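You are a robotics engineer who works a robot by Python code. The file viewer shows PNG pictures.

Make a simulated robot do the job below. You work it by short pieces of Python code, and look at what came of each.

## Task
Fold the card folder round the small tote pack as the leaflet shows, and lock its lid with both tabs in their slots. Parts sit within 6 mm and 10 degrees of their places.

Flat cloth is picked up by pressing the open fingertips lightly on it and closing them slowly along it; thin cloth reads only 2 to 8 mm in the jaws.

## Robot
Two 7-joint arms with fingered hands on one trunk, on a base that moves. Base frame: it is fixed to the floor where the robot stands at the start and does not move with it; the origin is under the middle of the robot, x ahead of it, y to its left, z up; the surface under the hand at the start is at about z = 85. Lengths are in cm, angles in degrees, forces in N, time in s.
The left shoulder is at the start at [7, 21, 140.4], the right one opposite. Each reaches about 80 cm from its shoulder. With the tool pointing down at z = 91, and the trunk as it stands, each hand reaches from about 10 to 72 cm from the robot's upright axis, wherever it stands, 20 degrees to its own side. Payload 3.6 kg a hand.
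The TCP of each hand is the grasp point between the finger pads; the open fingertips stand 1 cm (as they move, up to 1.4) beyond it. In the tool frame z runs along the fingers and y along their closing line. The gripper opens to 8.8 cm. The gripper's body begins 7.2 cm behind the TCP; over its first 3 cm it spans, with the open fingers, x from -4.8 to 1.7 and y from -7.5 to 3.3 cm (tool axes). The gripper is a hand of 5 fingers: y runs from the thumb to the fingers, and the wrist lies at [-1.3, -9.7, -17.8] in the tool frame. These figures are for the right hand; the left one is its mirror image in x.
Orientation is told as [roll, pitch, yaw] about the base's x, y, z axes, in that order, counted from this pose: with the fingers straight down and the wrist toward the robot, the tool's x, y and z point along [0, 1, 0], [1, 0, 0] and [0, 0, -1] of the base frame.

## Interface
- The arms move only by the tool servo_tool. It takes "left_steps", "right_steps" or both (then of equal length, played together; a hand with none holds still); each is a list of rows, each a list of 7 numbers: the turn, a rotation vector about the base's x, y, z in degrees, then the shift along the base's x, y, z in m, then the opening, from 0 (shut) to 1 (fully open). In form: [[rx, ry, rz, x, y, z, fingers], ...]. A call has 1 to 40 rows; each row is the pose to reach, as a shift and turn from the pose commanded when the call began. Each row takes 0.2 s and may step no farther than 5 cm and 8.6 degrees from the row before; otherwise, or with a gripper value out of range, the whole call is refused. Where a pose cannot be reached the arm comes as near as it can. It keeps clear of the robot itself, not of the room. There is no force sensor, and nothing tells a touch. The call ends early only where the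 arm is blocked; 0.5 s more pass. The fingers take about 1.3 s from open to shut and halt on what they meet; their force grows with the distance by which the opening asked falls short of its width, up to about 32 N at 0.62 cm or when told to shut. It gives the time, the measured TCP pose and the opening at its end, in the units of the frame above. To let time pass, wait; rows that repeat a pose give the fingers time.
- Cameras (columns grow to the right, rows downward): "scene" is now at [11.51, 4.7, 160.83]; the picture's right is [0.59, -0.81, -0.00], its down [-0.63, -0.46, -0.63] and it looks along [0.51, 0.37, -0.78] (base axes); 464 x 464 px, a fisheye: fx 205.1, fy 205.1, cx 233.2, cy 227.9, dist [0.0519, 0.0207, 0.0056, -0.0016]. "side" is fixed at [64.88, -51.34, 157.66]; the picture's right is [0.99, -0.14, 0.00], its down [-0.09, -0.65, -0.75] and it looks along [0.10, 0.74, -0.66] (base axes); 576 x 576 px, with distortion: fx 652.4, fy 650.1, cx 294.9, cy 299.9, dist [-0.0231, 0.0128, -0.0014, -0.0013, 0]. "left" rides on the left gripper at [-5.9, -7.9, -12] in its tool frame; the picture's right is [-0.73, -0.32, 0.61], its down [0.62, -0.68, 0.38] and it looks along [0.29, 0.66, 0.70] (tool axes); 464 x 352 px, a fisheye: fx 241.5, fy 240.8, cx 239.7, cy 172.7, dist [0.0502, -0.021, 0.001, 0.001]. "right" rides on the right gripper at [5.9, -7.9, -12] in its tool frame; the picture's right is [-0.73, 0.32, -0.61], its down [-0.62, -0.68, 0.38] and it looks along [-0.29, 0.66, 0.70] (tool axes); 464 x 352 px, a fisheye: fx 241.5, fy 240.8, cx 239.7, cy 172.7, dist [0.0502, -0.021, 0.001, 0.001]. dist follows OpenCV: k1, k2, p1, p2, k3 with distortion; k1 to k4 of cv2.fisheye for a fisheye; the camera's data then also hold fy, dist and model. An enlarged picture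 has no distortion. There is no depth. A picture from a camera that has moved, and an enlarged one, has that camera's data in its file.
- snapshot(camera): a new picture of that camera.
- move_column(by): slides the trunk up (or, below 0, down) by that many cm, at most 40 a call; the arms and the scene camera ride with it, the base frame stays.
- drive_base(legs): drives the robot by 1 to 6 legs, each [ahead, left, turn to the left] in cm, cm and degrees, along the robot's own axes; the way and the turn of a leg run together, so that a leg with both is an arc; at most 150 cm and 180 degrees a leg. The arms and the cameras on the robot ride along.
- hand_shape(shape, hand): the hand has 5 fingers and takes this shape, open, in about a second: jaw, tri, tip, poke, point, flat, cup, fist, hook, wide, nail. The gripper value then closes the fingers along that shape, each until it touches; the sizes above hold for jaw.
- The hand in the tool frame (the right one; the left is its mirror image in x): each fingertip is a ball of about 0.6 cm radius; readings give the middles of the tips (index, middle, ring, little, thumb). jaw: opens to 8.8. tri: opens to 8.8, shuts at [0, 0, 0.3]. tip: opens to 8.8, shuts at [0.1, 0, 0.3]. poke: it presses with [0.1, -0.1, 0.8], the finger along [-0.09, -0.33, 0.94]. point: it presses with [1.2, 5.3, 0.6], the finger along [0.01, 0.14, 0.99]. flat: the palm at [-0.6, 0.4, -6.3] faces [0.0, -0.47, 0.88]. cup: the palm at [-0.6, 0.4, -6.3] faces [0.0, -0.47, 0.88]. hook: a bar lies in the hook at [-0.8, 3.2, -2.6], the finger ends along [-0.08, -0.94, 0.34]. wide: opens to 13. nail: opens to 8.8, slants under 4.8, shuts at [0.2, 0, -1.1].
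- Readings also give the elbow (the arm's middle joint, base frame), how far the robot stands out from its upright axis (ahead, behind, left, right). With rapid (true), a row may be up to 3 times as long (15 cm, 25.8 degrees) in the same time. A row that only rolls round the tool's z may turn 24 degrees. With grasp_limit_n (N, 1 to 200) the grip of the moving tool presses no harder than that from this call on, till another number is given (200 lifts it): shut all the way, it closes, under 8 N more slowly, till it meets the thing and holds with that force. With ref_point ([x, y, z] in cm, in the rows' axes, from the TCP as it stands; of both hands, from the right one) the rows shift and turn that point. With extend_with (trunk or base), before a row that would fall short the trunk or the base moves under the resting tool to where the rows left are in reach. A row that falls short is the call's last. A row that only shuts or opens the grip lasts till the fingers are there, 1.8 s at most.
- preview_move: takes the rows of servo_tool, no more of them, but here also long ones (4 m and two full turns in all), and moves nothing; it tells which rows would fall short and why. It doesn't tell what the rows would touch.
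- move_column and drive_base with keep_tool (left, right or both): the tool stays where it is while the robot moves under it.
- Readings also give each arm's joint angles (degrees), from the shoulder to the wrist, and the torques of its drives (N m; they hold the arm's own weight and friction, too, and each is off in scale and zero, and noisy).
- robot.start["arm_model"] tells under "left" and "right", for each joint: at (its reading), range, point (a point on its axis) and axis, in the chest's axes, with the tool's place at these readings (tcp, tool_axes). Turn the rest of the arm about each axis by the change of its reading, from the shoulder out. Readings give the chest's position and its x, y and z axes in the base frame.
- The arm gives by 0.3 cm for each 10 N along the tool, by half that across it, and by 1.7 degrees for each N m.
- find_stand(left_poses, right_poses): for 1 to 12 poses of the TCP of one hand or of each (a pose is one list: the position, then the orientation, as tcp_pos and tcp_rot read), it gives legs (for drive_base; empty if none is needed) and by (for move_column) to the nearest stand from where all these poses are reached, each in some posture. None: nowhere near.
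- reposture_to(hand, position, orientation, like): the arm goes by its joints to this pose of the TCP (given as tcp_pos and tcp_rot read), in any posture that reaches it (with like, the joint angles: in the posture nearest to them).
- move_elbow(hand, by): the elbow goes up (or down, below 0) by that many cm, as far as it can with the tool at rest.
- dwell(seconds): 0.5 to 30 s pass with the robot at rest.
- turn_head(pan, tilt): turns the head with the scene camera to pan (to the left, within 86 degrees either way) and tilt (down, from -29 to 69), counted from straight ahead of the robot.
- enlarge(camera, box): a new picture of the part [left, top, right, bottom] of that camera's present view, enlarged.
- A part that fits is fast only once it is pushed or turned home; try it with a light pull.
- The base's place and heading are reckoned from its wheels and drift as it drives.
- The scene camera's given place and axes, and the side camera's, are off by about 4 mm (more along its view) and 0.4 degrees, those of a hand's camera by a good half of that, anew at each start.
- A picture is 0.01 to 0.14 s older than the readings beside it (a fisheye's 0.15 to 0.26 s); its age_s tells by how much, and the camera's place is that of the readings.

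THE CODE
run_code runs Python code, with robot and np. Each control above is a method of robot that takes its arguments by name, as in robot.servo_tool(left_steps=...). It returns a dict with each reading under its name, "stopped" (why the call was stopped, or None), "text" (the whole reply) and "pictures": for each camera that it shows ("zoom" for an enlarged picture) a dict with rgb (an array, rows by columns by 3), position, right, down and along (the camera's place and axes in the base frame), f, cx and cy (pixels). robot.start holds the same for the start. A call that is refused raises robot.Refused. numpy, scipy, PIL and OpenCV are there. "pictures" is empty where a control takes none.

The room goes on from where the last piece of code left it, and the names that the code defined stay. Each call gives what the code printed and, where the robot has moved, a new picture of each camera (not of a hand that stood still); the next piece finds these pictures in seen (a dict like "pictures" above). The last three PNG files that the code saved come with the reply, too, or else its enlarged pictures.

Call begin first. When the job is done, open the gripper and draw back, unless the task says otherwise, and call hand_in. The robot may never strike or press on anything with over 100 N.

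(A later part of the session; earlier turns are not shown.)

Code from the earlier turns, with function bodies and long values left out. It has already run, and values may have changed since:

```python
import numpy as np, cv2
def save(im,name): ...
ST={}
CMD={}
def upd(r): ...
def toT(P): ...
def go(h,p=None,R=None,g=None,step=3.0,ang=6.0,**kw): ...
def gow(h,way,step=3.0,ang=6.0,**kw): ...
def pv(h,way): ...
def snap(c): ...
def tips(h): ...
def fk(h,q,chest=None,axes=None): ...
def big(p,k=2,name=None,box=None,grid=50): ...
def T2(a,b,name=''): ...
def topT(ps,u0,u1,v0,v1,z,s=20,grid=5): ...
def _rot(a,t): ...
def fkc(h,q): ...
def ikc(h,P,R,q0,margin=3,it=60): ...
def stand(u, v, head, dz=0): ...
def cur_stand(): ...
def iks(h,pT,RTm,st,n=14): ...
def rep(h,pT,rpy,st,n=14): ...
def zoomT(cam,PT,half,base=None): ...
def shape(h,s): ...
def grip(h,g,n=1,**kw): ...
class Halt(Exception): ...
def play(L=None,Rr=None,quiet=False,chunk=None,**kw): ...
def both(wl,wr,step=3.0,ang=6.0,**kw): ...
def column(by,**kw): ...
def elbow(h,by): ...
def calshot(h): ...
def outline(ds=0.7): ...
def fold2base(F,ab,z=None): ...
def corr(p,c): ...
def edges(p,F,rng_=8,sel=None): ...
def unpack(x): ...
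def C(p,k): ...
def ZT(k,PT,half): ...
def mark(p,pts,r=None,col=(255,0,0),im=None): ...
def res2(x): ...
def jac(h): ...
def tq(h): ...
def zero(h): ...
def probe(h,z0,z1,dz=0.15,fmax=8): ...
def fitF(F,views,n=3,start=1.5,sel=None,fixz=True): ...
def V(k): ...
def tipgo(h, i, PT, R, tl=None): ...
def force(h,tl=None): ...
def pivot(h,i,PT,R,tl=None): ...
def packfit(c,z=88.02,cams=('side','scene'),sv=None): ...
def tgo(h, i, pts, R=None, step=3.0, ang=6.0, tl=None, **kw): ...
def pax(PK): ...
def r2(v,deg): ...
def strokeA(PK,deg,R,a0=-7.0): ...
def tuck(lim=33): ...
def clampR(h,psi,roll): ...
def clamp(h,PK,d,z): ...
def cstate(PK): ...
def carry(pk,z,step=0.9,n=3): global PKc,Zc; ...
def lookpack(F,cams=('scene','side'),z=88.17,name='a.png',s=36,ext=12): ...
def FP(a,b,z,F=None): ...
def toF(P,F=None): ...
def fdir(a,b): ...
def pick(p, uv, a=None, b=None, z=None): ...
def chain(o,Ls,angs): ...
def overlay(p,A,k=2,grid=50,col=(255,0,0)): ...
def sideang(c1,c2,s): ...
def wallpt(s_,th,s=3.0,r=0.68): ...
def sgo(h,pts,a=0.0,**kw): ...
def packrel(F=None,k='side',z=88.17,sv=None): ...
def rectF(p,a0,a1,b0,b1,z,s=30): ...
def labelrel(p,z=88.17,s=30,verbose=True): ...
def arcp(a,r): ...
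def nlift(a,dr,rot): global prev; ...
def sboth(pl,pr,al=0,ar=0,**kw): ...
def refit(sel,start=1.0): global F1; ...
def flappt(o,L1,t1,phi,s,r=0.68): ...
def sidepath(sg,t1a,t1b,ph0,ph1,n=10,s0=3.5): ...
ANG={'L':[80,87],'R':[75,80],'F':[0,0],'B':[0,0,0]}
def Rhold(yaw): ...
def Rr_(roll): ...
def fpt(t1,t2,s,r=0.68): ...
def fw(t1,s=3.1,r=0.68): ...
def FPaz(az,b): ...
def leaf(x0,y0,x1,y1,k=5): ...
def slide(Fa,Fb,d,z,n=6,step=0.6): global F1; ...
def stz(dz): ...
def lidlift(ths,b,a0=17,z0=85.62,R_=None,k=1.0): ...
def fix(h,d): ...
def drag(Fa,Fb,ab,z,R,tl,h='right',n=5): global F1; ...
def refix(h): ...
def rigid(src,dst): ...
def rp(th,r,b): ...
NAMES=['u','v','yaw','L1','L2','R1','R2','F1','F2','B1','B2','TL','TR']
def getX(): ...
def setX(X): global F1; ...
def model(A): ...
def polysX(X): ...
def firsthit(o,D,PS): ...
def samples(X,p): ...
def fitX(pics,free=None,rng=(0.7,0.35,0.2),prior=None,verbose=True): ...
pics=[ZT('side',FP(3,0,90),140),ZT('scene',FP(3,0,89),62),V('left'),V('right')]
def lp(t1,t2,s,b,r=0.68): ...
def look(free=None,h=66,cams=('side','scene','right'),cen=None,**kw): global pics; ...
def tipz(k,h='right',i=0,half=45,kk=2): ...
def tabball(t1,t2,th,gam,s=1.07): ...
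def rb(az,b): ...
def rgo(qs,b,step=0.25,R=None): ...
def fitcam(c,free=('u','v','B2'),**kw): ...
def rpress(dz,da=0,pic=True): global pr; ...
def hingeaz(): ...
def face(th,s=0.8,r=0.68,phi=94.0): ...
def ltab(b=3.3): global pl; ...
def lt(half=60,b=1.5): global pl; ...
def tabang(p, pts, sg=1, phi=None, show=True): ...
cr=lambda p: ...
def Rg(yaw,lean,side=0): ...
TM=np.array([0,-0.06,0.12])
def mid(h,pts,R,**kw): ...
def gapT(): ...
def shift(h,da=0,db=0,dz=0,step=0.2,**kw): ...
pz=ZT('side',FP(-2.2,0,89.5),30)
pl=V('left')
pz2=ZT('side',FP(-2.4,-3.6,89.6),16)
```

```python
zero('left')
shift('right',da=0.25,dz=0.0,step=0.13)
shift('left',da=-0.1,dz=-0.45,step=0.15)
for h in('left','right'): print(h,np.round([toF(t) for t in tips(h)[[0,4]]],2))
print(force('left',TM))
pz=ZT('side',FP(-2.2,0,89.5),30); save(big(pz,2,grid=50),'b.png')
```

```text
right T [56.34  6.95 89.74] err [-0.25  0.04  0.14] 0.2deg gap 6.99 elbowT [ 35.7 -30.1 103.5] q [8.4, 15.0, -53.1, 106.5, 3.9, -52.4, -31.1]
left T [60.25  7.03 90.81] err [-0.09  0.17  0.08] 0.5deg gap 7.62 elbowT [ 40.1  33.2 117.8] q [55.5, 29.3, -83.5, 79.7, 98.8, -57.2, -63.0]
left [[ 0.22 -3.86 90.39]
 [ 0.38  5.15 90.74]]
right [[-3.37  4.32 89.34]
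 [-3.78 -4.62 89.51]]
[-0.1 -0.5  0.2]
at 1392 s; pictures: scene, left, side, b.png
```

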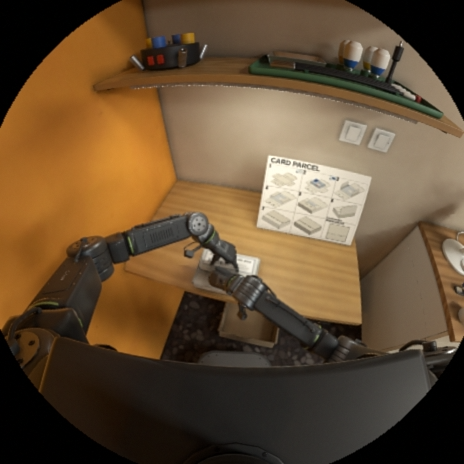

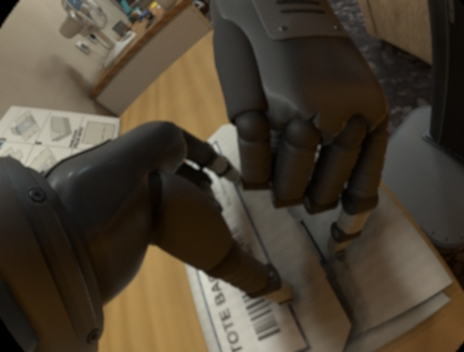

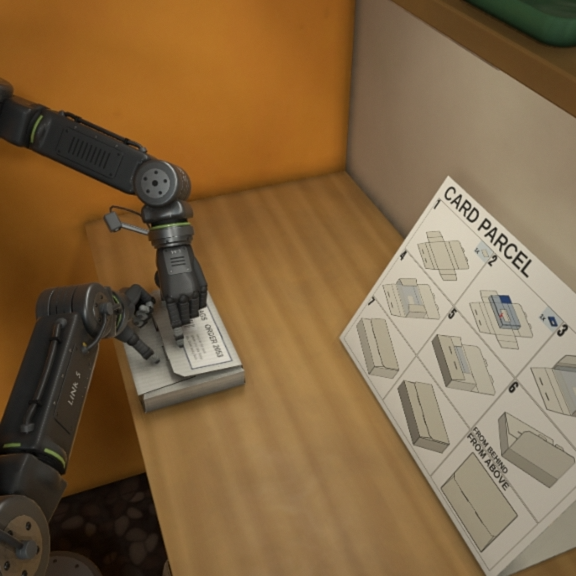

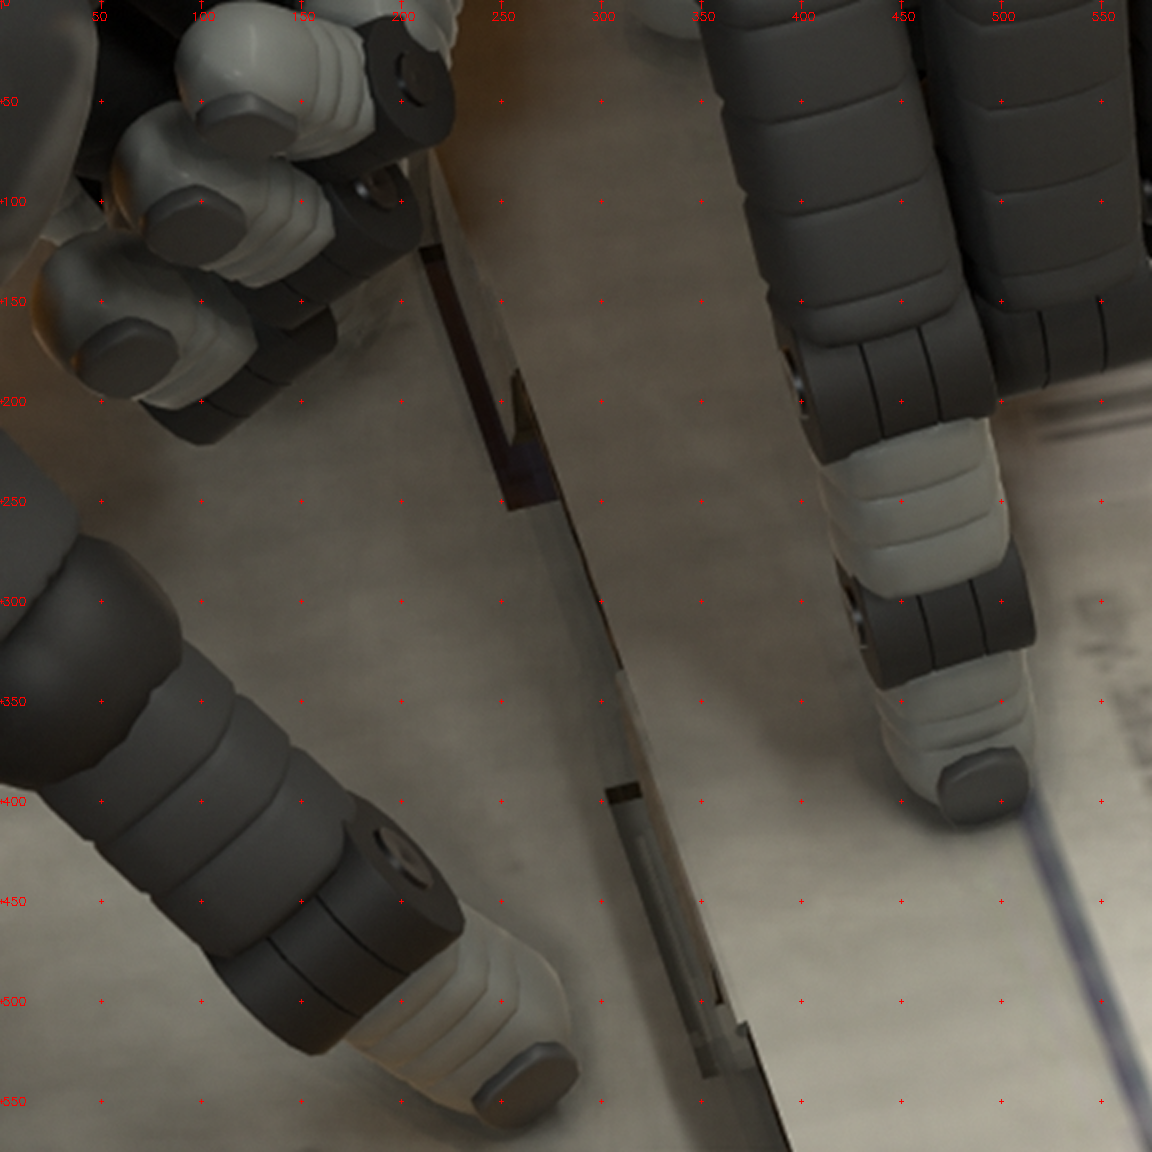

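```python
print('L slot',pick(pz,(253.5,255),b=1.66),pick(pz,(279,249),b=1.66),'L tab root',pick(pz,(257,186),b=1.81),'mid',pick(pz,(257,209),b=1.81),'tip',pick(pz,(254,224),b=2.2))
print('R slot',pick(pz,(351,539),b=-4.96),pick(pz,(378,532),b=-4.96),'R tab tip',pick(pz,(358,502),b=-4.4))
pz2=ZT('side',FP(-2.4,-3.6,89.3),16); save(big(pz2,2,grid=50),'a.png')
pz3=ZT('side',FP(-2.4,3.0,89.3),16); save(big(pz3,2,grid=50),'b.png')
```

```text
L slot [-2.53  1.66 88.9 ] [-2.12  1.66 88.89] L tab root [-2.26  1.81 90.18] mid [-2.33  1.81 89.7 ] tip [-2.38  2.2  89.05]
R slot [-2.53 -4.96 88.92] [-2.12 -4.96 88.92] R tab tip [-2.27 -4.4  89.08]
at 1395 s; pictures: a.png, b.png
```

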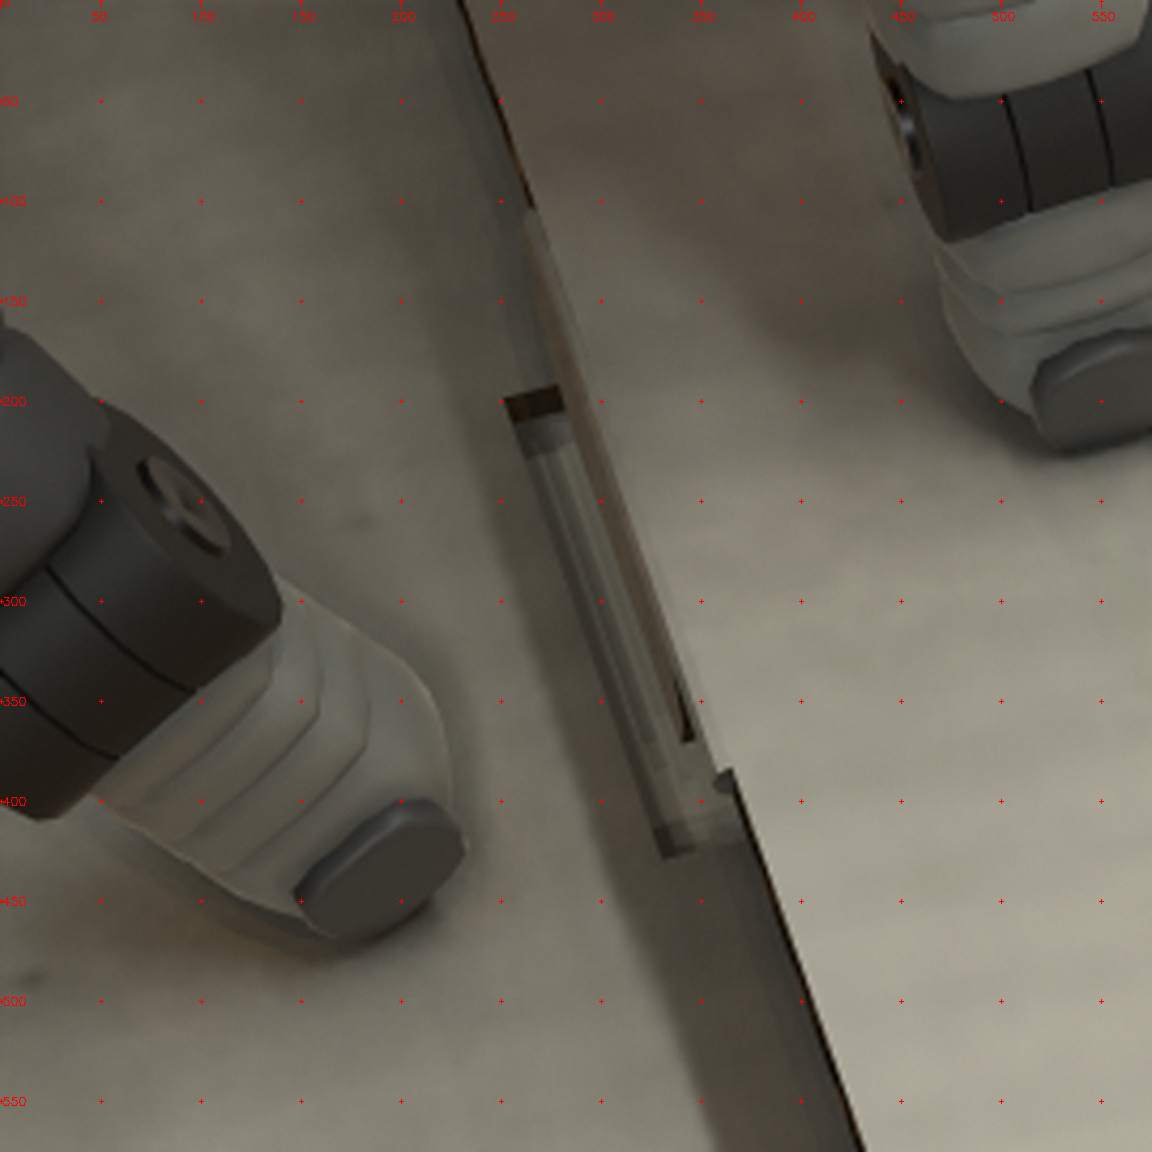

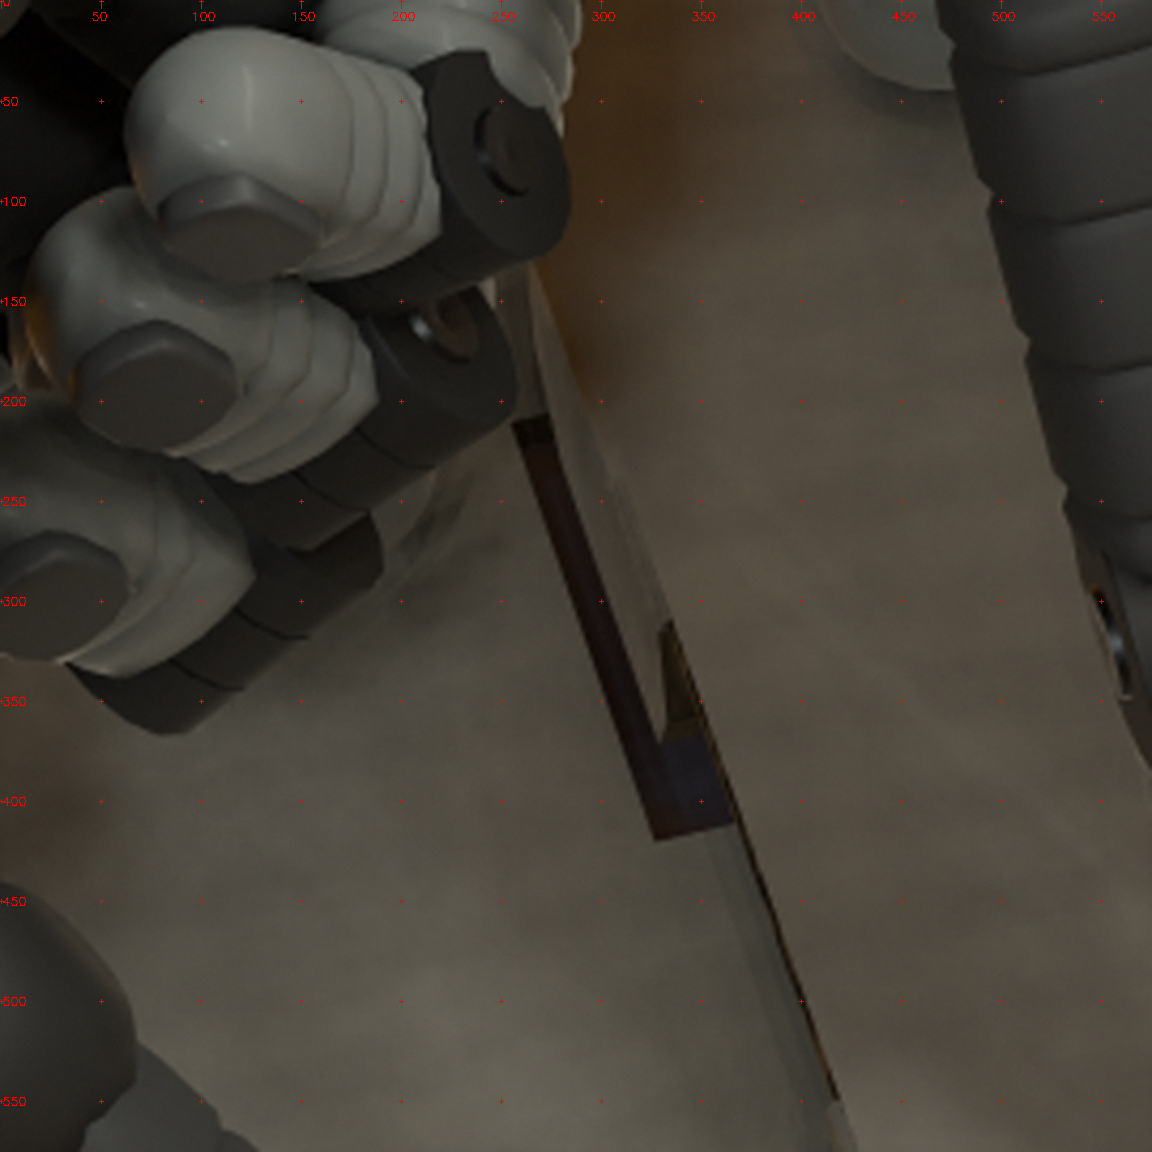

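```python
shift('right',da=0.22,dz=0.0,step=0.11)
for h in('left','right'): print(h,np.round([toF(t) for t in tips(h)[[0,4]]],2))
pz=ZT('side',FP(-2.2,0,89.5),30); save(big(pz,2,grid=50),'b.png')
```

```text
right T [56.61  7.09 89.84] err [-0.21  0.17  0.24] 0.2deg gap 6.98 elbowT [ 35.8 -29.6 103.8] q [8.7, 15.0, -53.1, 106.2, 4.3, -52.2, -31.2]
left [[ 0.21 -3.98 90.48]
 [ 0.34  5.24 90.79]]
right [[-3.2   4.27 89.52]
 [-3.55 -4.51 89.6 ]]
at 1398 s; pictures: scene, side, b.png
```

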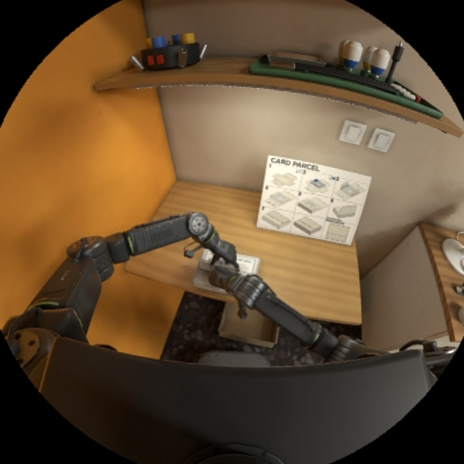

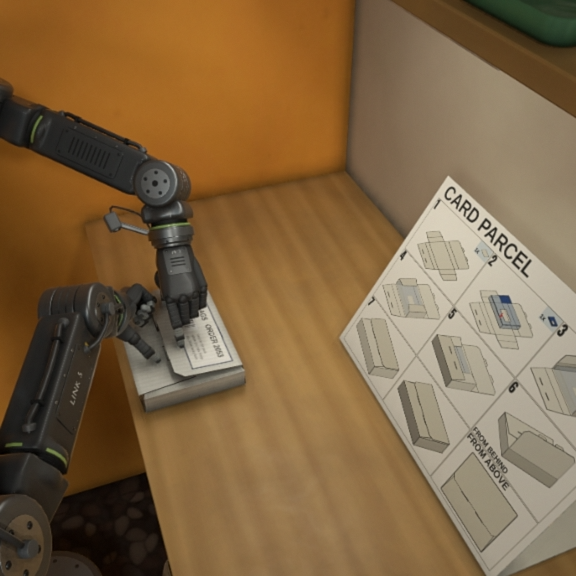

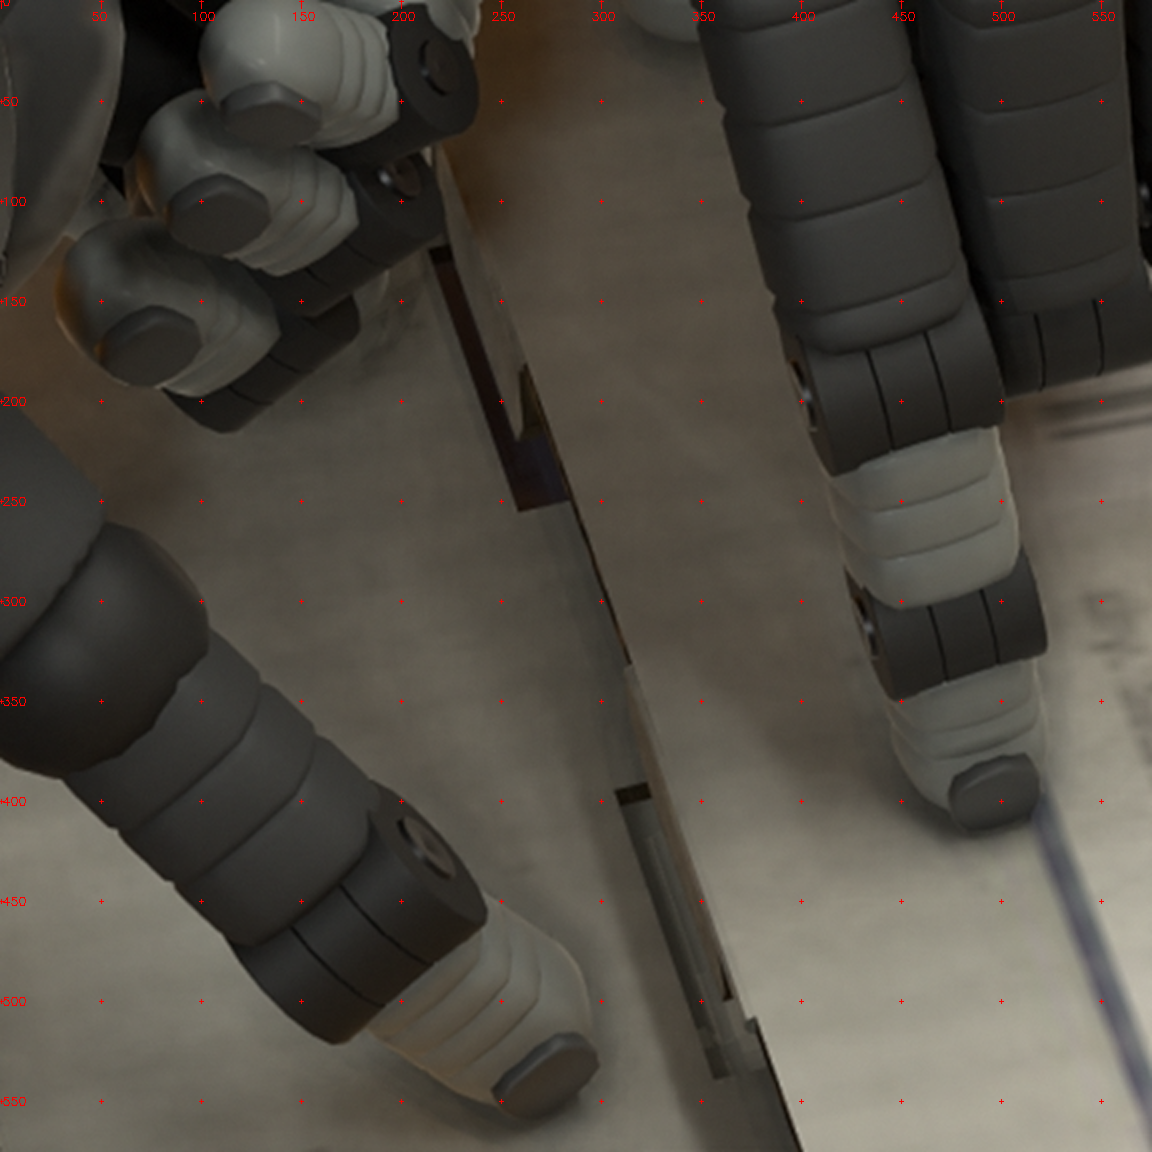

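```python
def shift2(l,r,n):
    Pl=toT(CMD['left'][0]); Pr=toT(CMD['right'][0])
    dl=fdir(l[0],l[1])+[0,0,l[2]]; dr=fdir(r[0],r[1])+[0,0,r[2]]
    return both([(Pl+dl*(i+1)/n,None,None) for i in range(n)],[(Pr+dr*(i+1)/n,None,None) for i in range(n)])
shift2((-0.35,0,-0.32),(0.1,0,-0.1),4)
for h in('left','right'): print(h,np.round([toF(t) for t in tips(h)[[0,4]]],2))
print(force('left',TM),force('right',TM))
pz=ZT('side',FP(-2.2,0,89.5),30); save(big(pz,2,grid=50),'b.png')
```

```text
left T [59.94  6.94 90.58] err [-0.06  0.08  0.17] 0.4deg gap 7.76 elbowT [ 40.4  33.1 117.4] q [55.1, 29.5, -83.6, 80.2, 98.4, -56.8, -62.7]
right T [56.75  6.92 89.73] err [-0.16  0.    0.23] 0.5deg gap 7.28 elbowT [ 35.9 -29.5 103.6] q [8.9, 14.8, -53.0, 105.9, 4.0, -52.6, -31.2]
left [[-1.900e-01 -3.900e+00  9.026e+01]
 [ 6.000e-02  5.070e+00  9.051e+01]]
right [[-3.    4.34 89.34]
 [-3.32 -4.56 89.5 ]]
[-0.1 -0.6  0.5] [ 3.4  1.8 -9.5]
at 1402 s; pictures: scene, side, b.png
```

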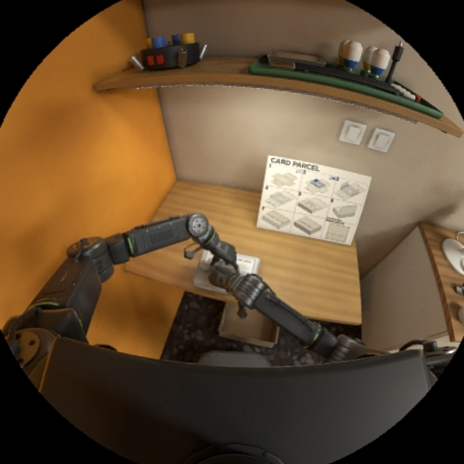

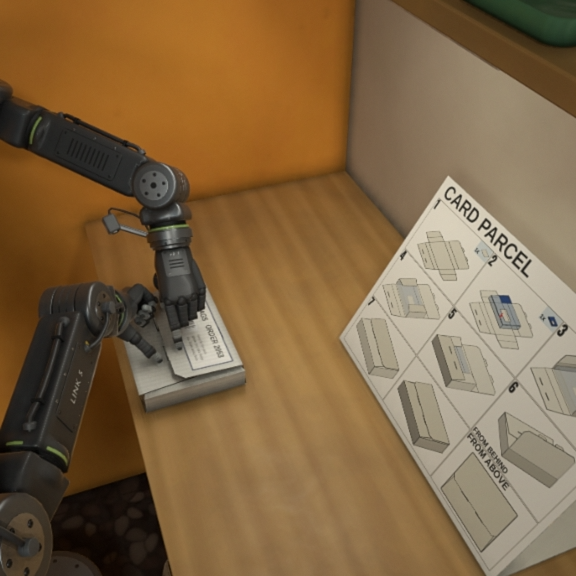

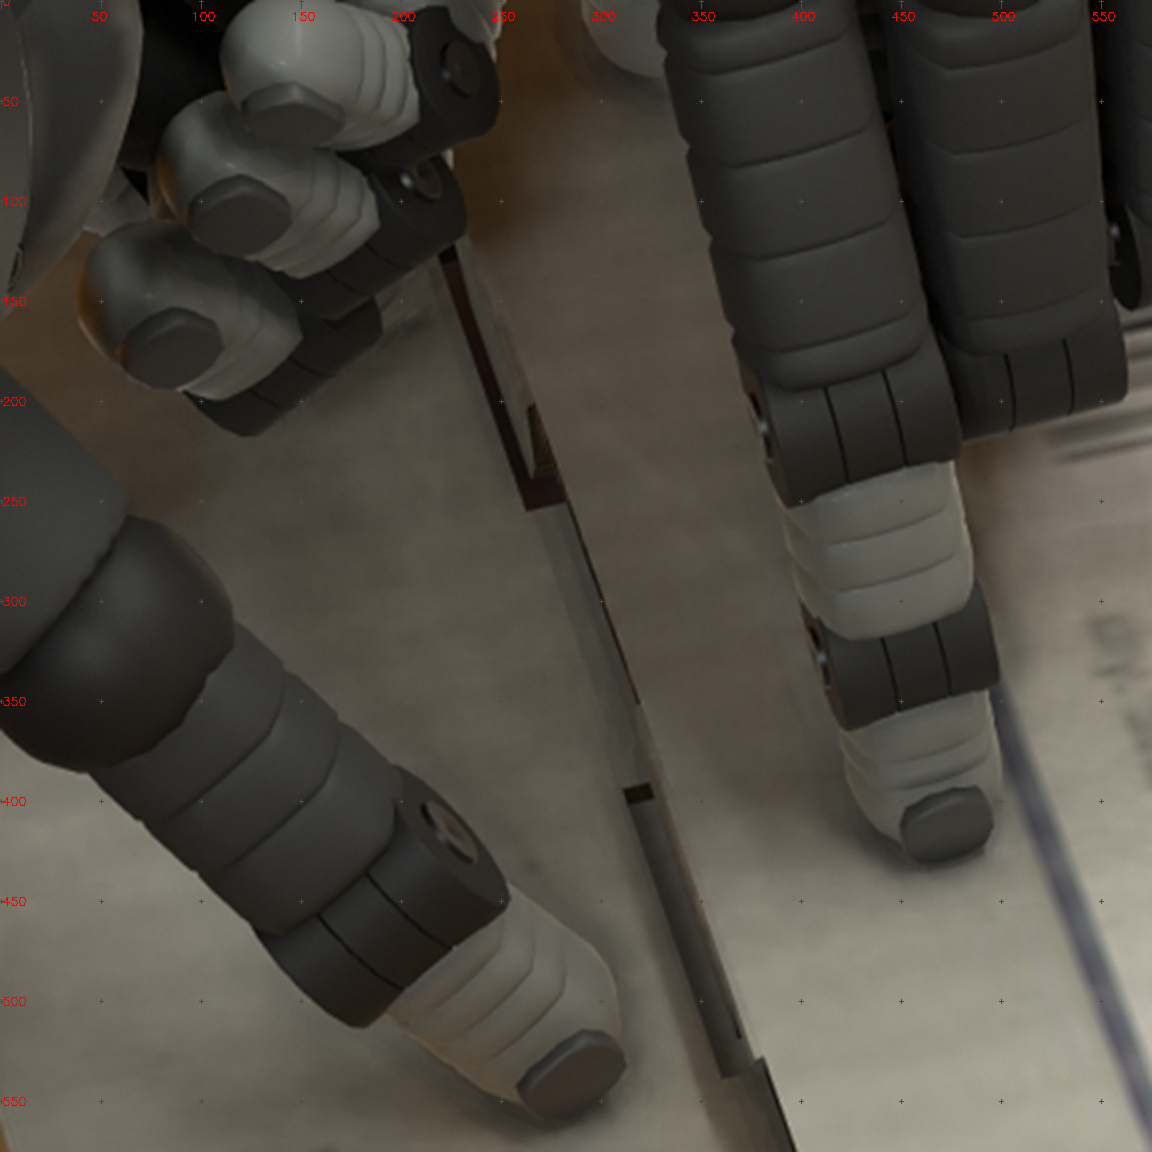

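```python
print('L slot',pick(pz,(262.5,255),b=1.66),'L tab root',pick(pz,(263,203),b=1.81),'tip',pick(pz,(265,239),b=2.2))
print('R slot',pick(pz,(360.5,539),b=-4.96),'R tab tip',pick(pz,(368,519),b=-4.4))
pz2=ZT('side',FP(-2.3,-3.6,89.2),14); save(big(pz2,2,grid=50),'a.png')
pz3=ZT('side',FP(-2.3,3.0,89.2),14); save(big(pz3,2,grid=50),'b.png')
```

```text
L slot [-2.39  1.66 88.85] L tab root [-2.22  1.81 89.8 ] tip [-2.25  2.2  88.67]
R slot [-2.39 -4.96 88.87] R tab tip [-2.17 -4.4  88.67]
at 1405 s; pictures: a.png, b.png
```

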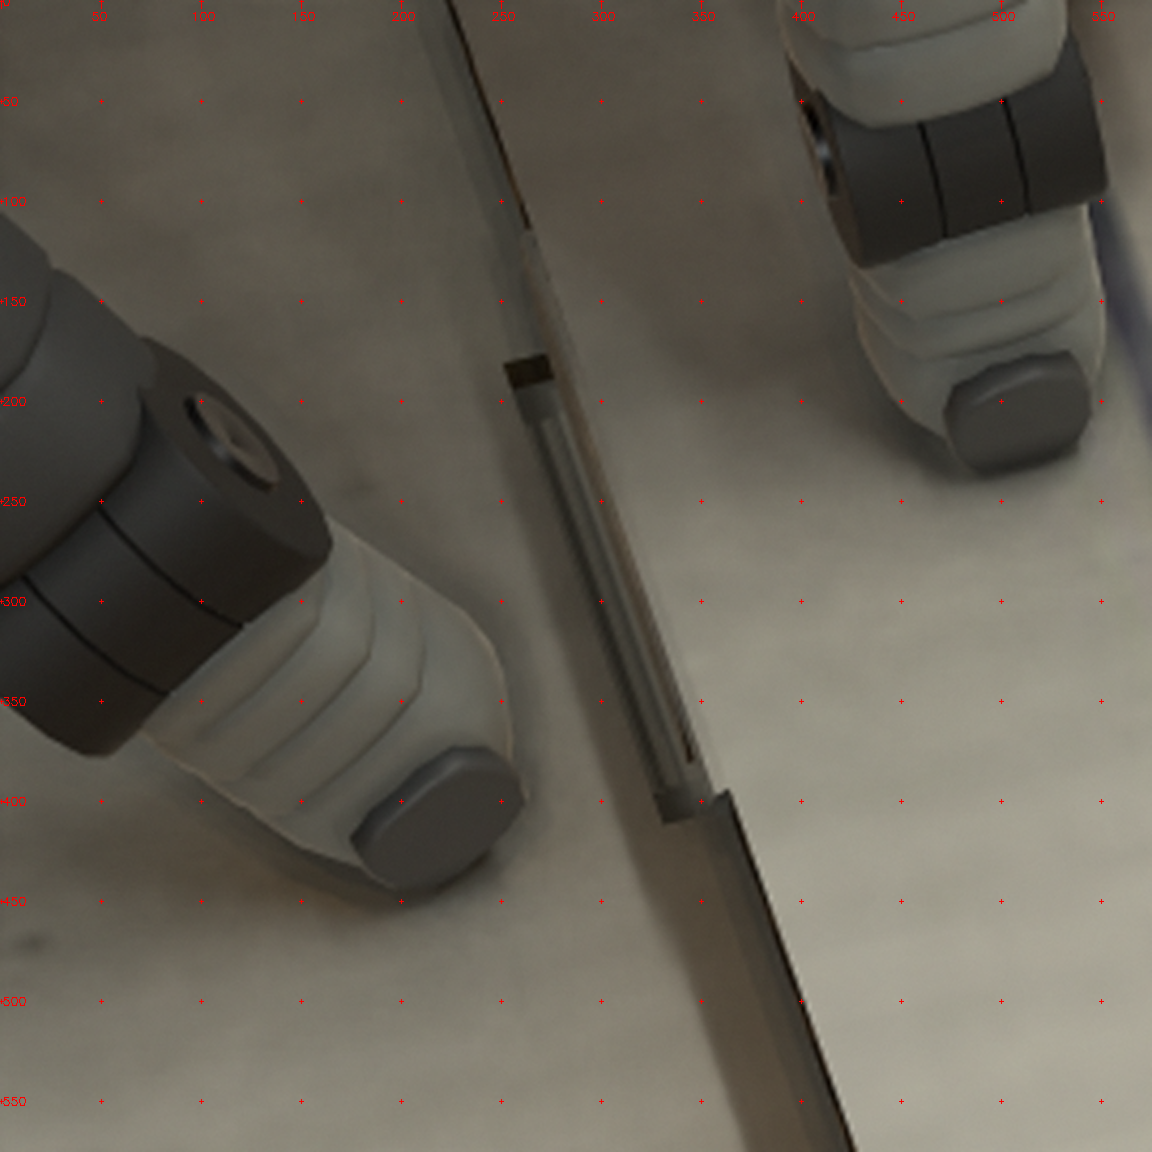

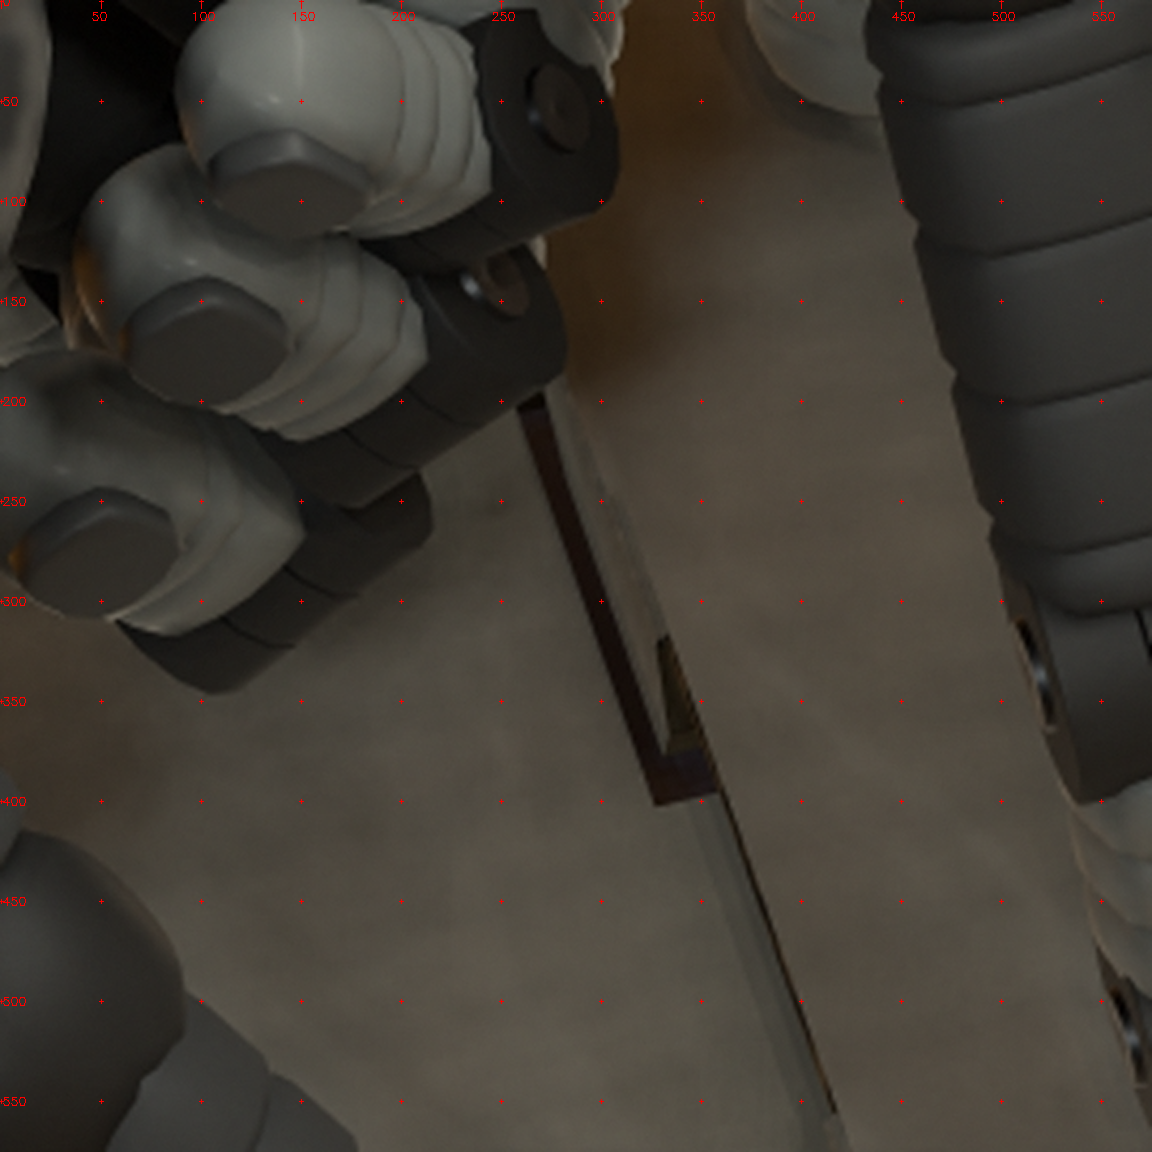

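```python
shift('left',da=0.0,dz=-0.45,step=0.15)
print(force('left',TM),force('right',TM))
pz=ZT('side',FP(-2.2,0,89.2),30); save(big(pz,2,grid=50),'a.png')
shift('right',da=-0.3,dz=0.6,step=0.2)
shift('right',da=-2.5,dz=2.0,step=1.0)
for h in('left','right'): print(h,np.round([toF(t) for t in tips(h)[[0,4]]],2))
print(force('left',TM),force('right',TM))
pz=ZT('side',FP(-2.2,0,89.2),30); save(big(pz,2,grid=50),'b.png')
```

```text
left T [60.03  7.09 90.12] err [0.03 0.23 0.16] 0.6deg gap 7.55 elbowT [ 40.3  32.9 117.3] q [54.6, 29.2, -83.5, 79.5, 98.4, -56.6, -63.5]
[ 0.2 -0.3 -0.3] [ 0.4 -1.8 -7.2]
right T [56.58  6.99 89.97] err [-0.03  0.08 -0.13] 0.4deg gap 7.49 elbowT [ 35.8 -29.5 103.6] q [8.6, 14.9, -53.1, 106.8, 3.8, -53.2, -31.0]
right T [53.97  6.81 91.98] err [-0.15 -0.08 -0.12] 0.5deg gap 8.31 elbowT [ 34.7 -29.9 103.3] q [6.1, 14.9, -54.1, 113.2, 0.7, -58.1, -29.8]
left [[ 4.000e-02 -3.900e+00  8.967e+01]
 [ 1.800e-01  5.220e+00  9.003e+01]]
right [[-5.79  4.94 91.86]
 [-5.87 -5.02 91.9 ]]
[ 0.1  0.5 -0.7] [-0.9 -0.3  0.5]
at 1413 s; pictures: scene, right, left, side, a.png, b.png
```

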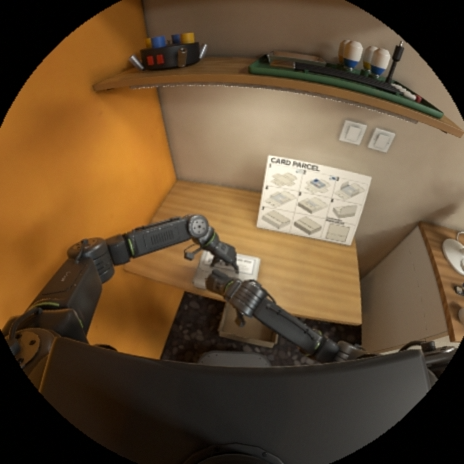

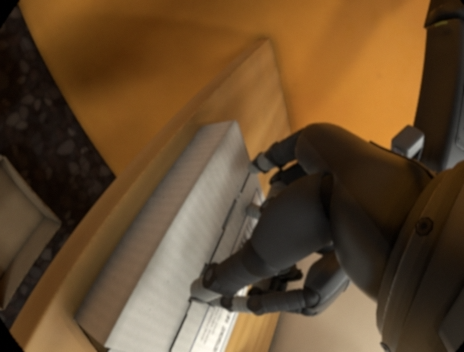

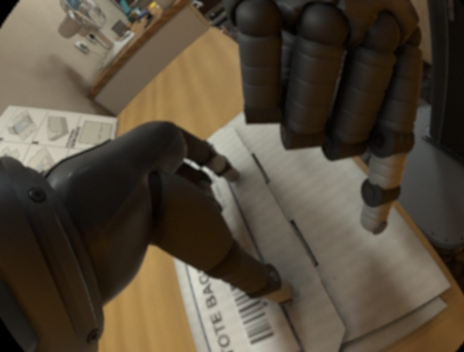

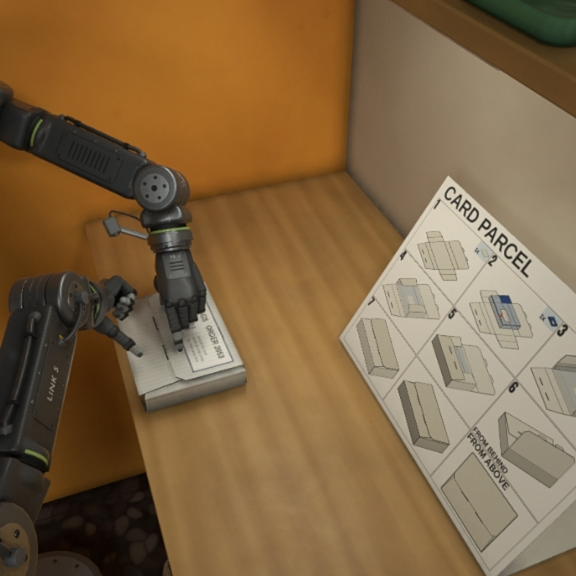

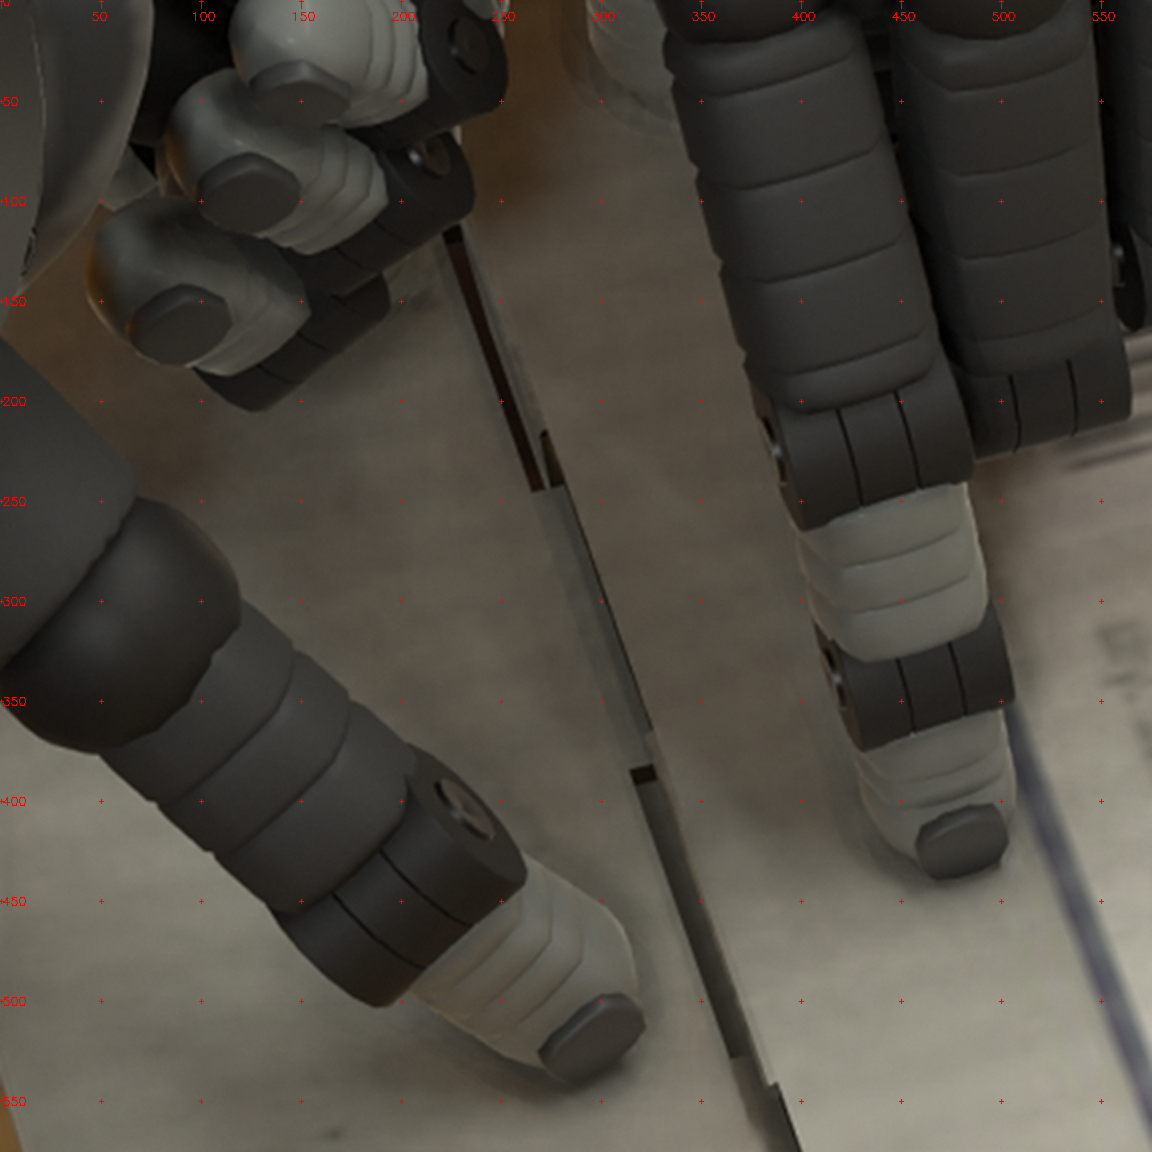

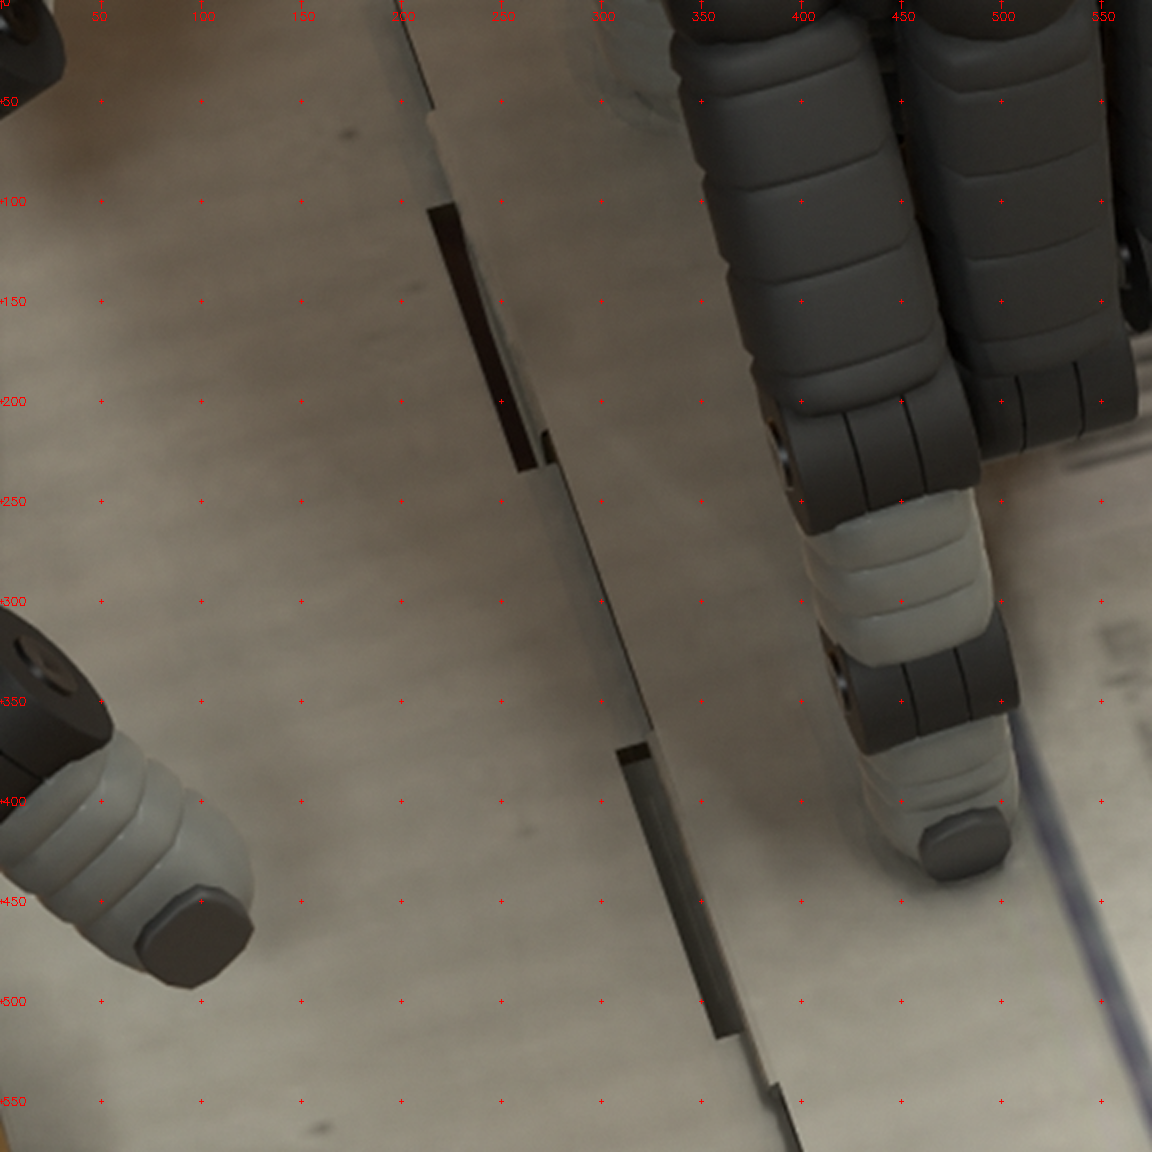

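```python
for k in range(4):
    shift('left',dz=-0.17,step=0.1,quiet=True)
    f=force('left',TM); print(f,np.round([toF(t) for t in tips('left')[[0,4]]],2).tolist(),ST['left_finger_gap'])
    if f[2]<-4: break
upd(robot.dwell(seconds=4))
pz=ZT('side',FP(-2.2,0,89.2),30); save(big(pz,2,grid=50),'b.png')
ANG['F']=[86,94]; ANG['B']=[93,87,93,97]
look(free=NAMES[:11],cams=('side','scene')); gapT()
save(overlay(pics[0],ANG,2),'a.png')
```

```text
[ 0.8 -0.2 -5.5] [[-0.04, -3.83, 89.84], [0.16, 5.13, 90.05]] 7.58
{'u': 60.21, 'v': 6.9, 'yaw': 0.68, 'L1': 80.33, 'L2': 101.0, 'R1': 76.04, 'R2': 99.67, 'F1': 83.85, 'F2': 93.66, 'B1': 93.55, 'B2': 85.85, 'TL': 93.0, 'TR': 97.0} n [62, 41] med 0.011
tab tip - slot (a,z): L [ 0.21 -1.01] R [ 0.28 -1.  ] root [0.16 0.06]
at 1422 s; pictures: scene, side, b.png, a.png
```

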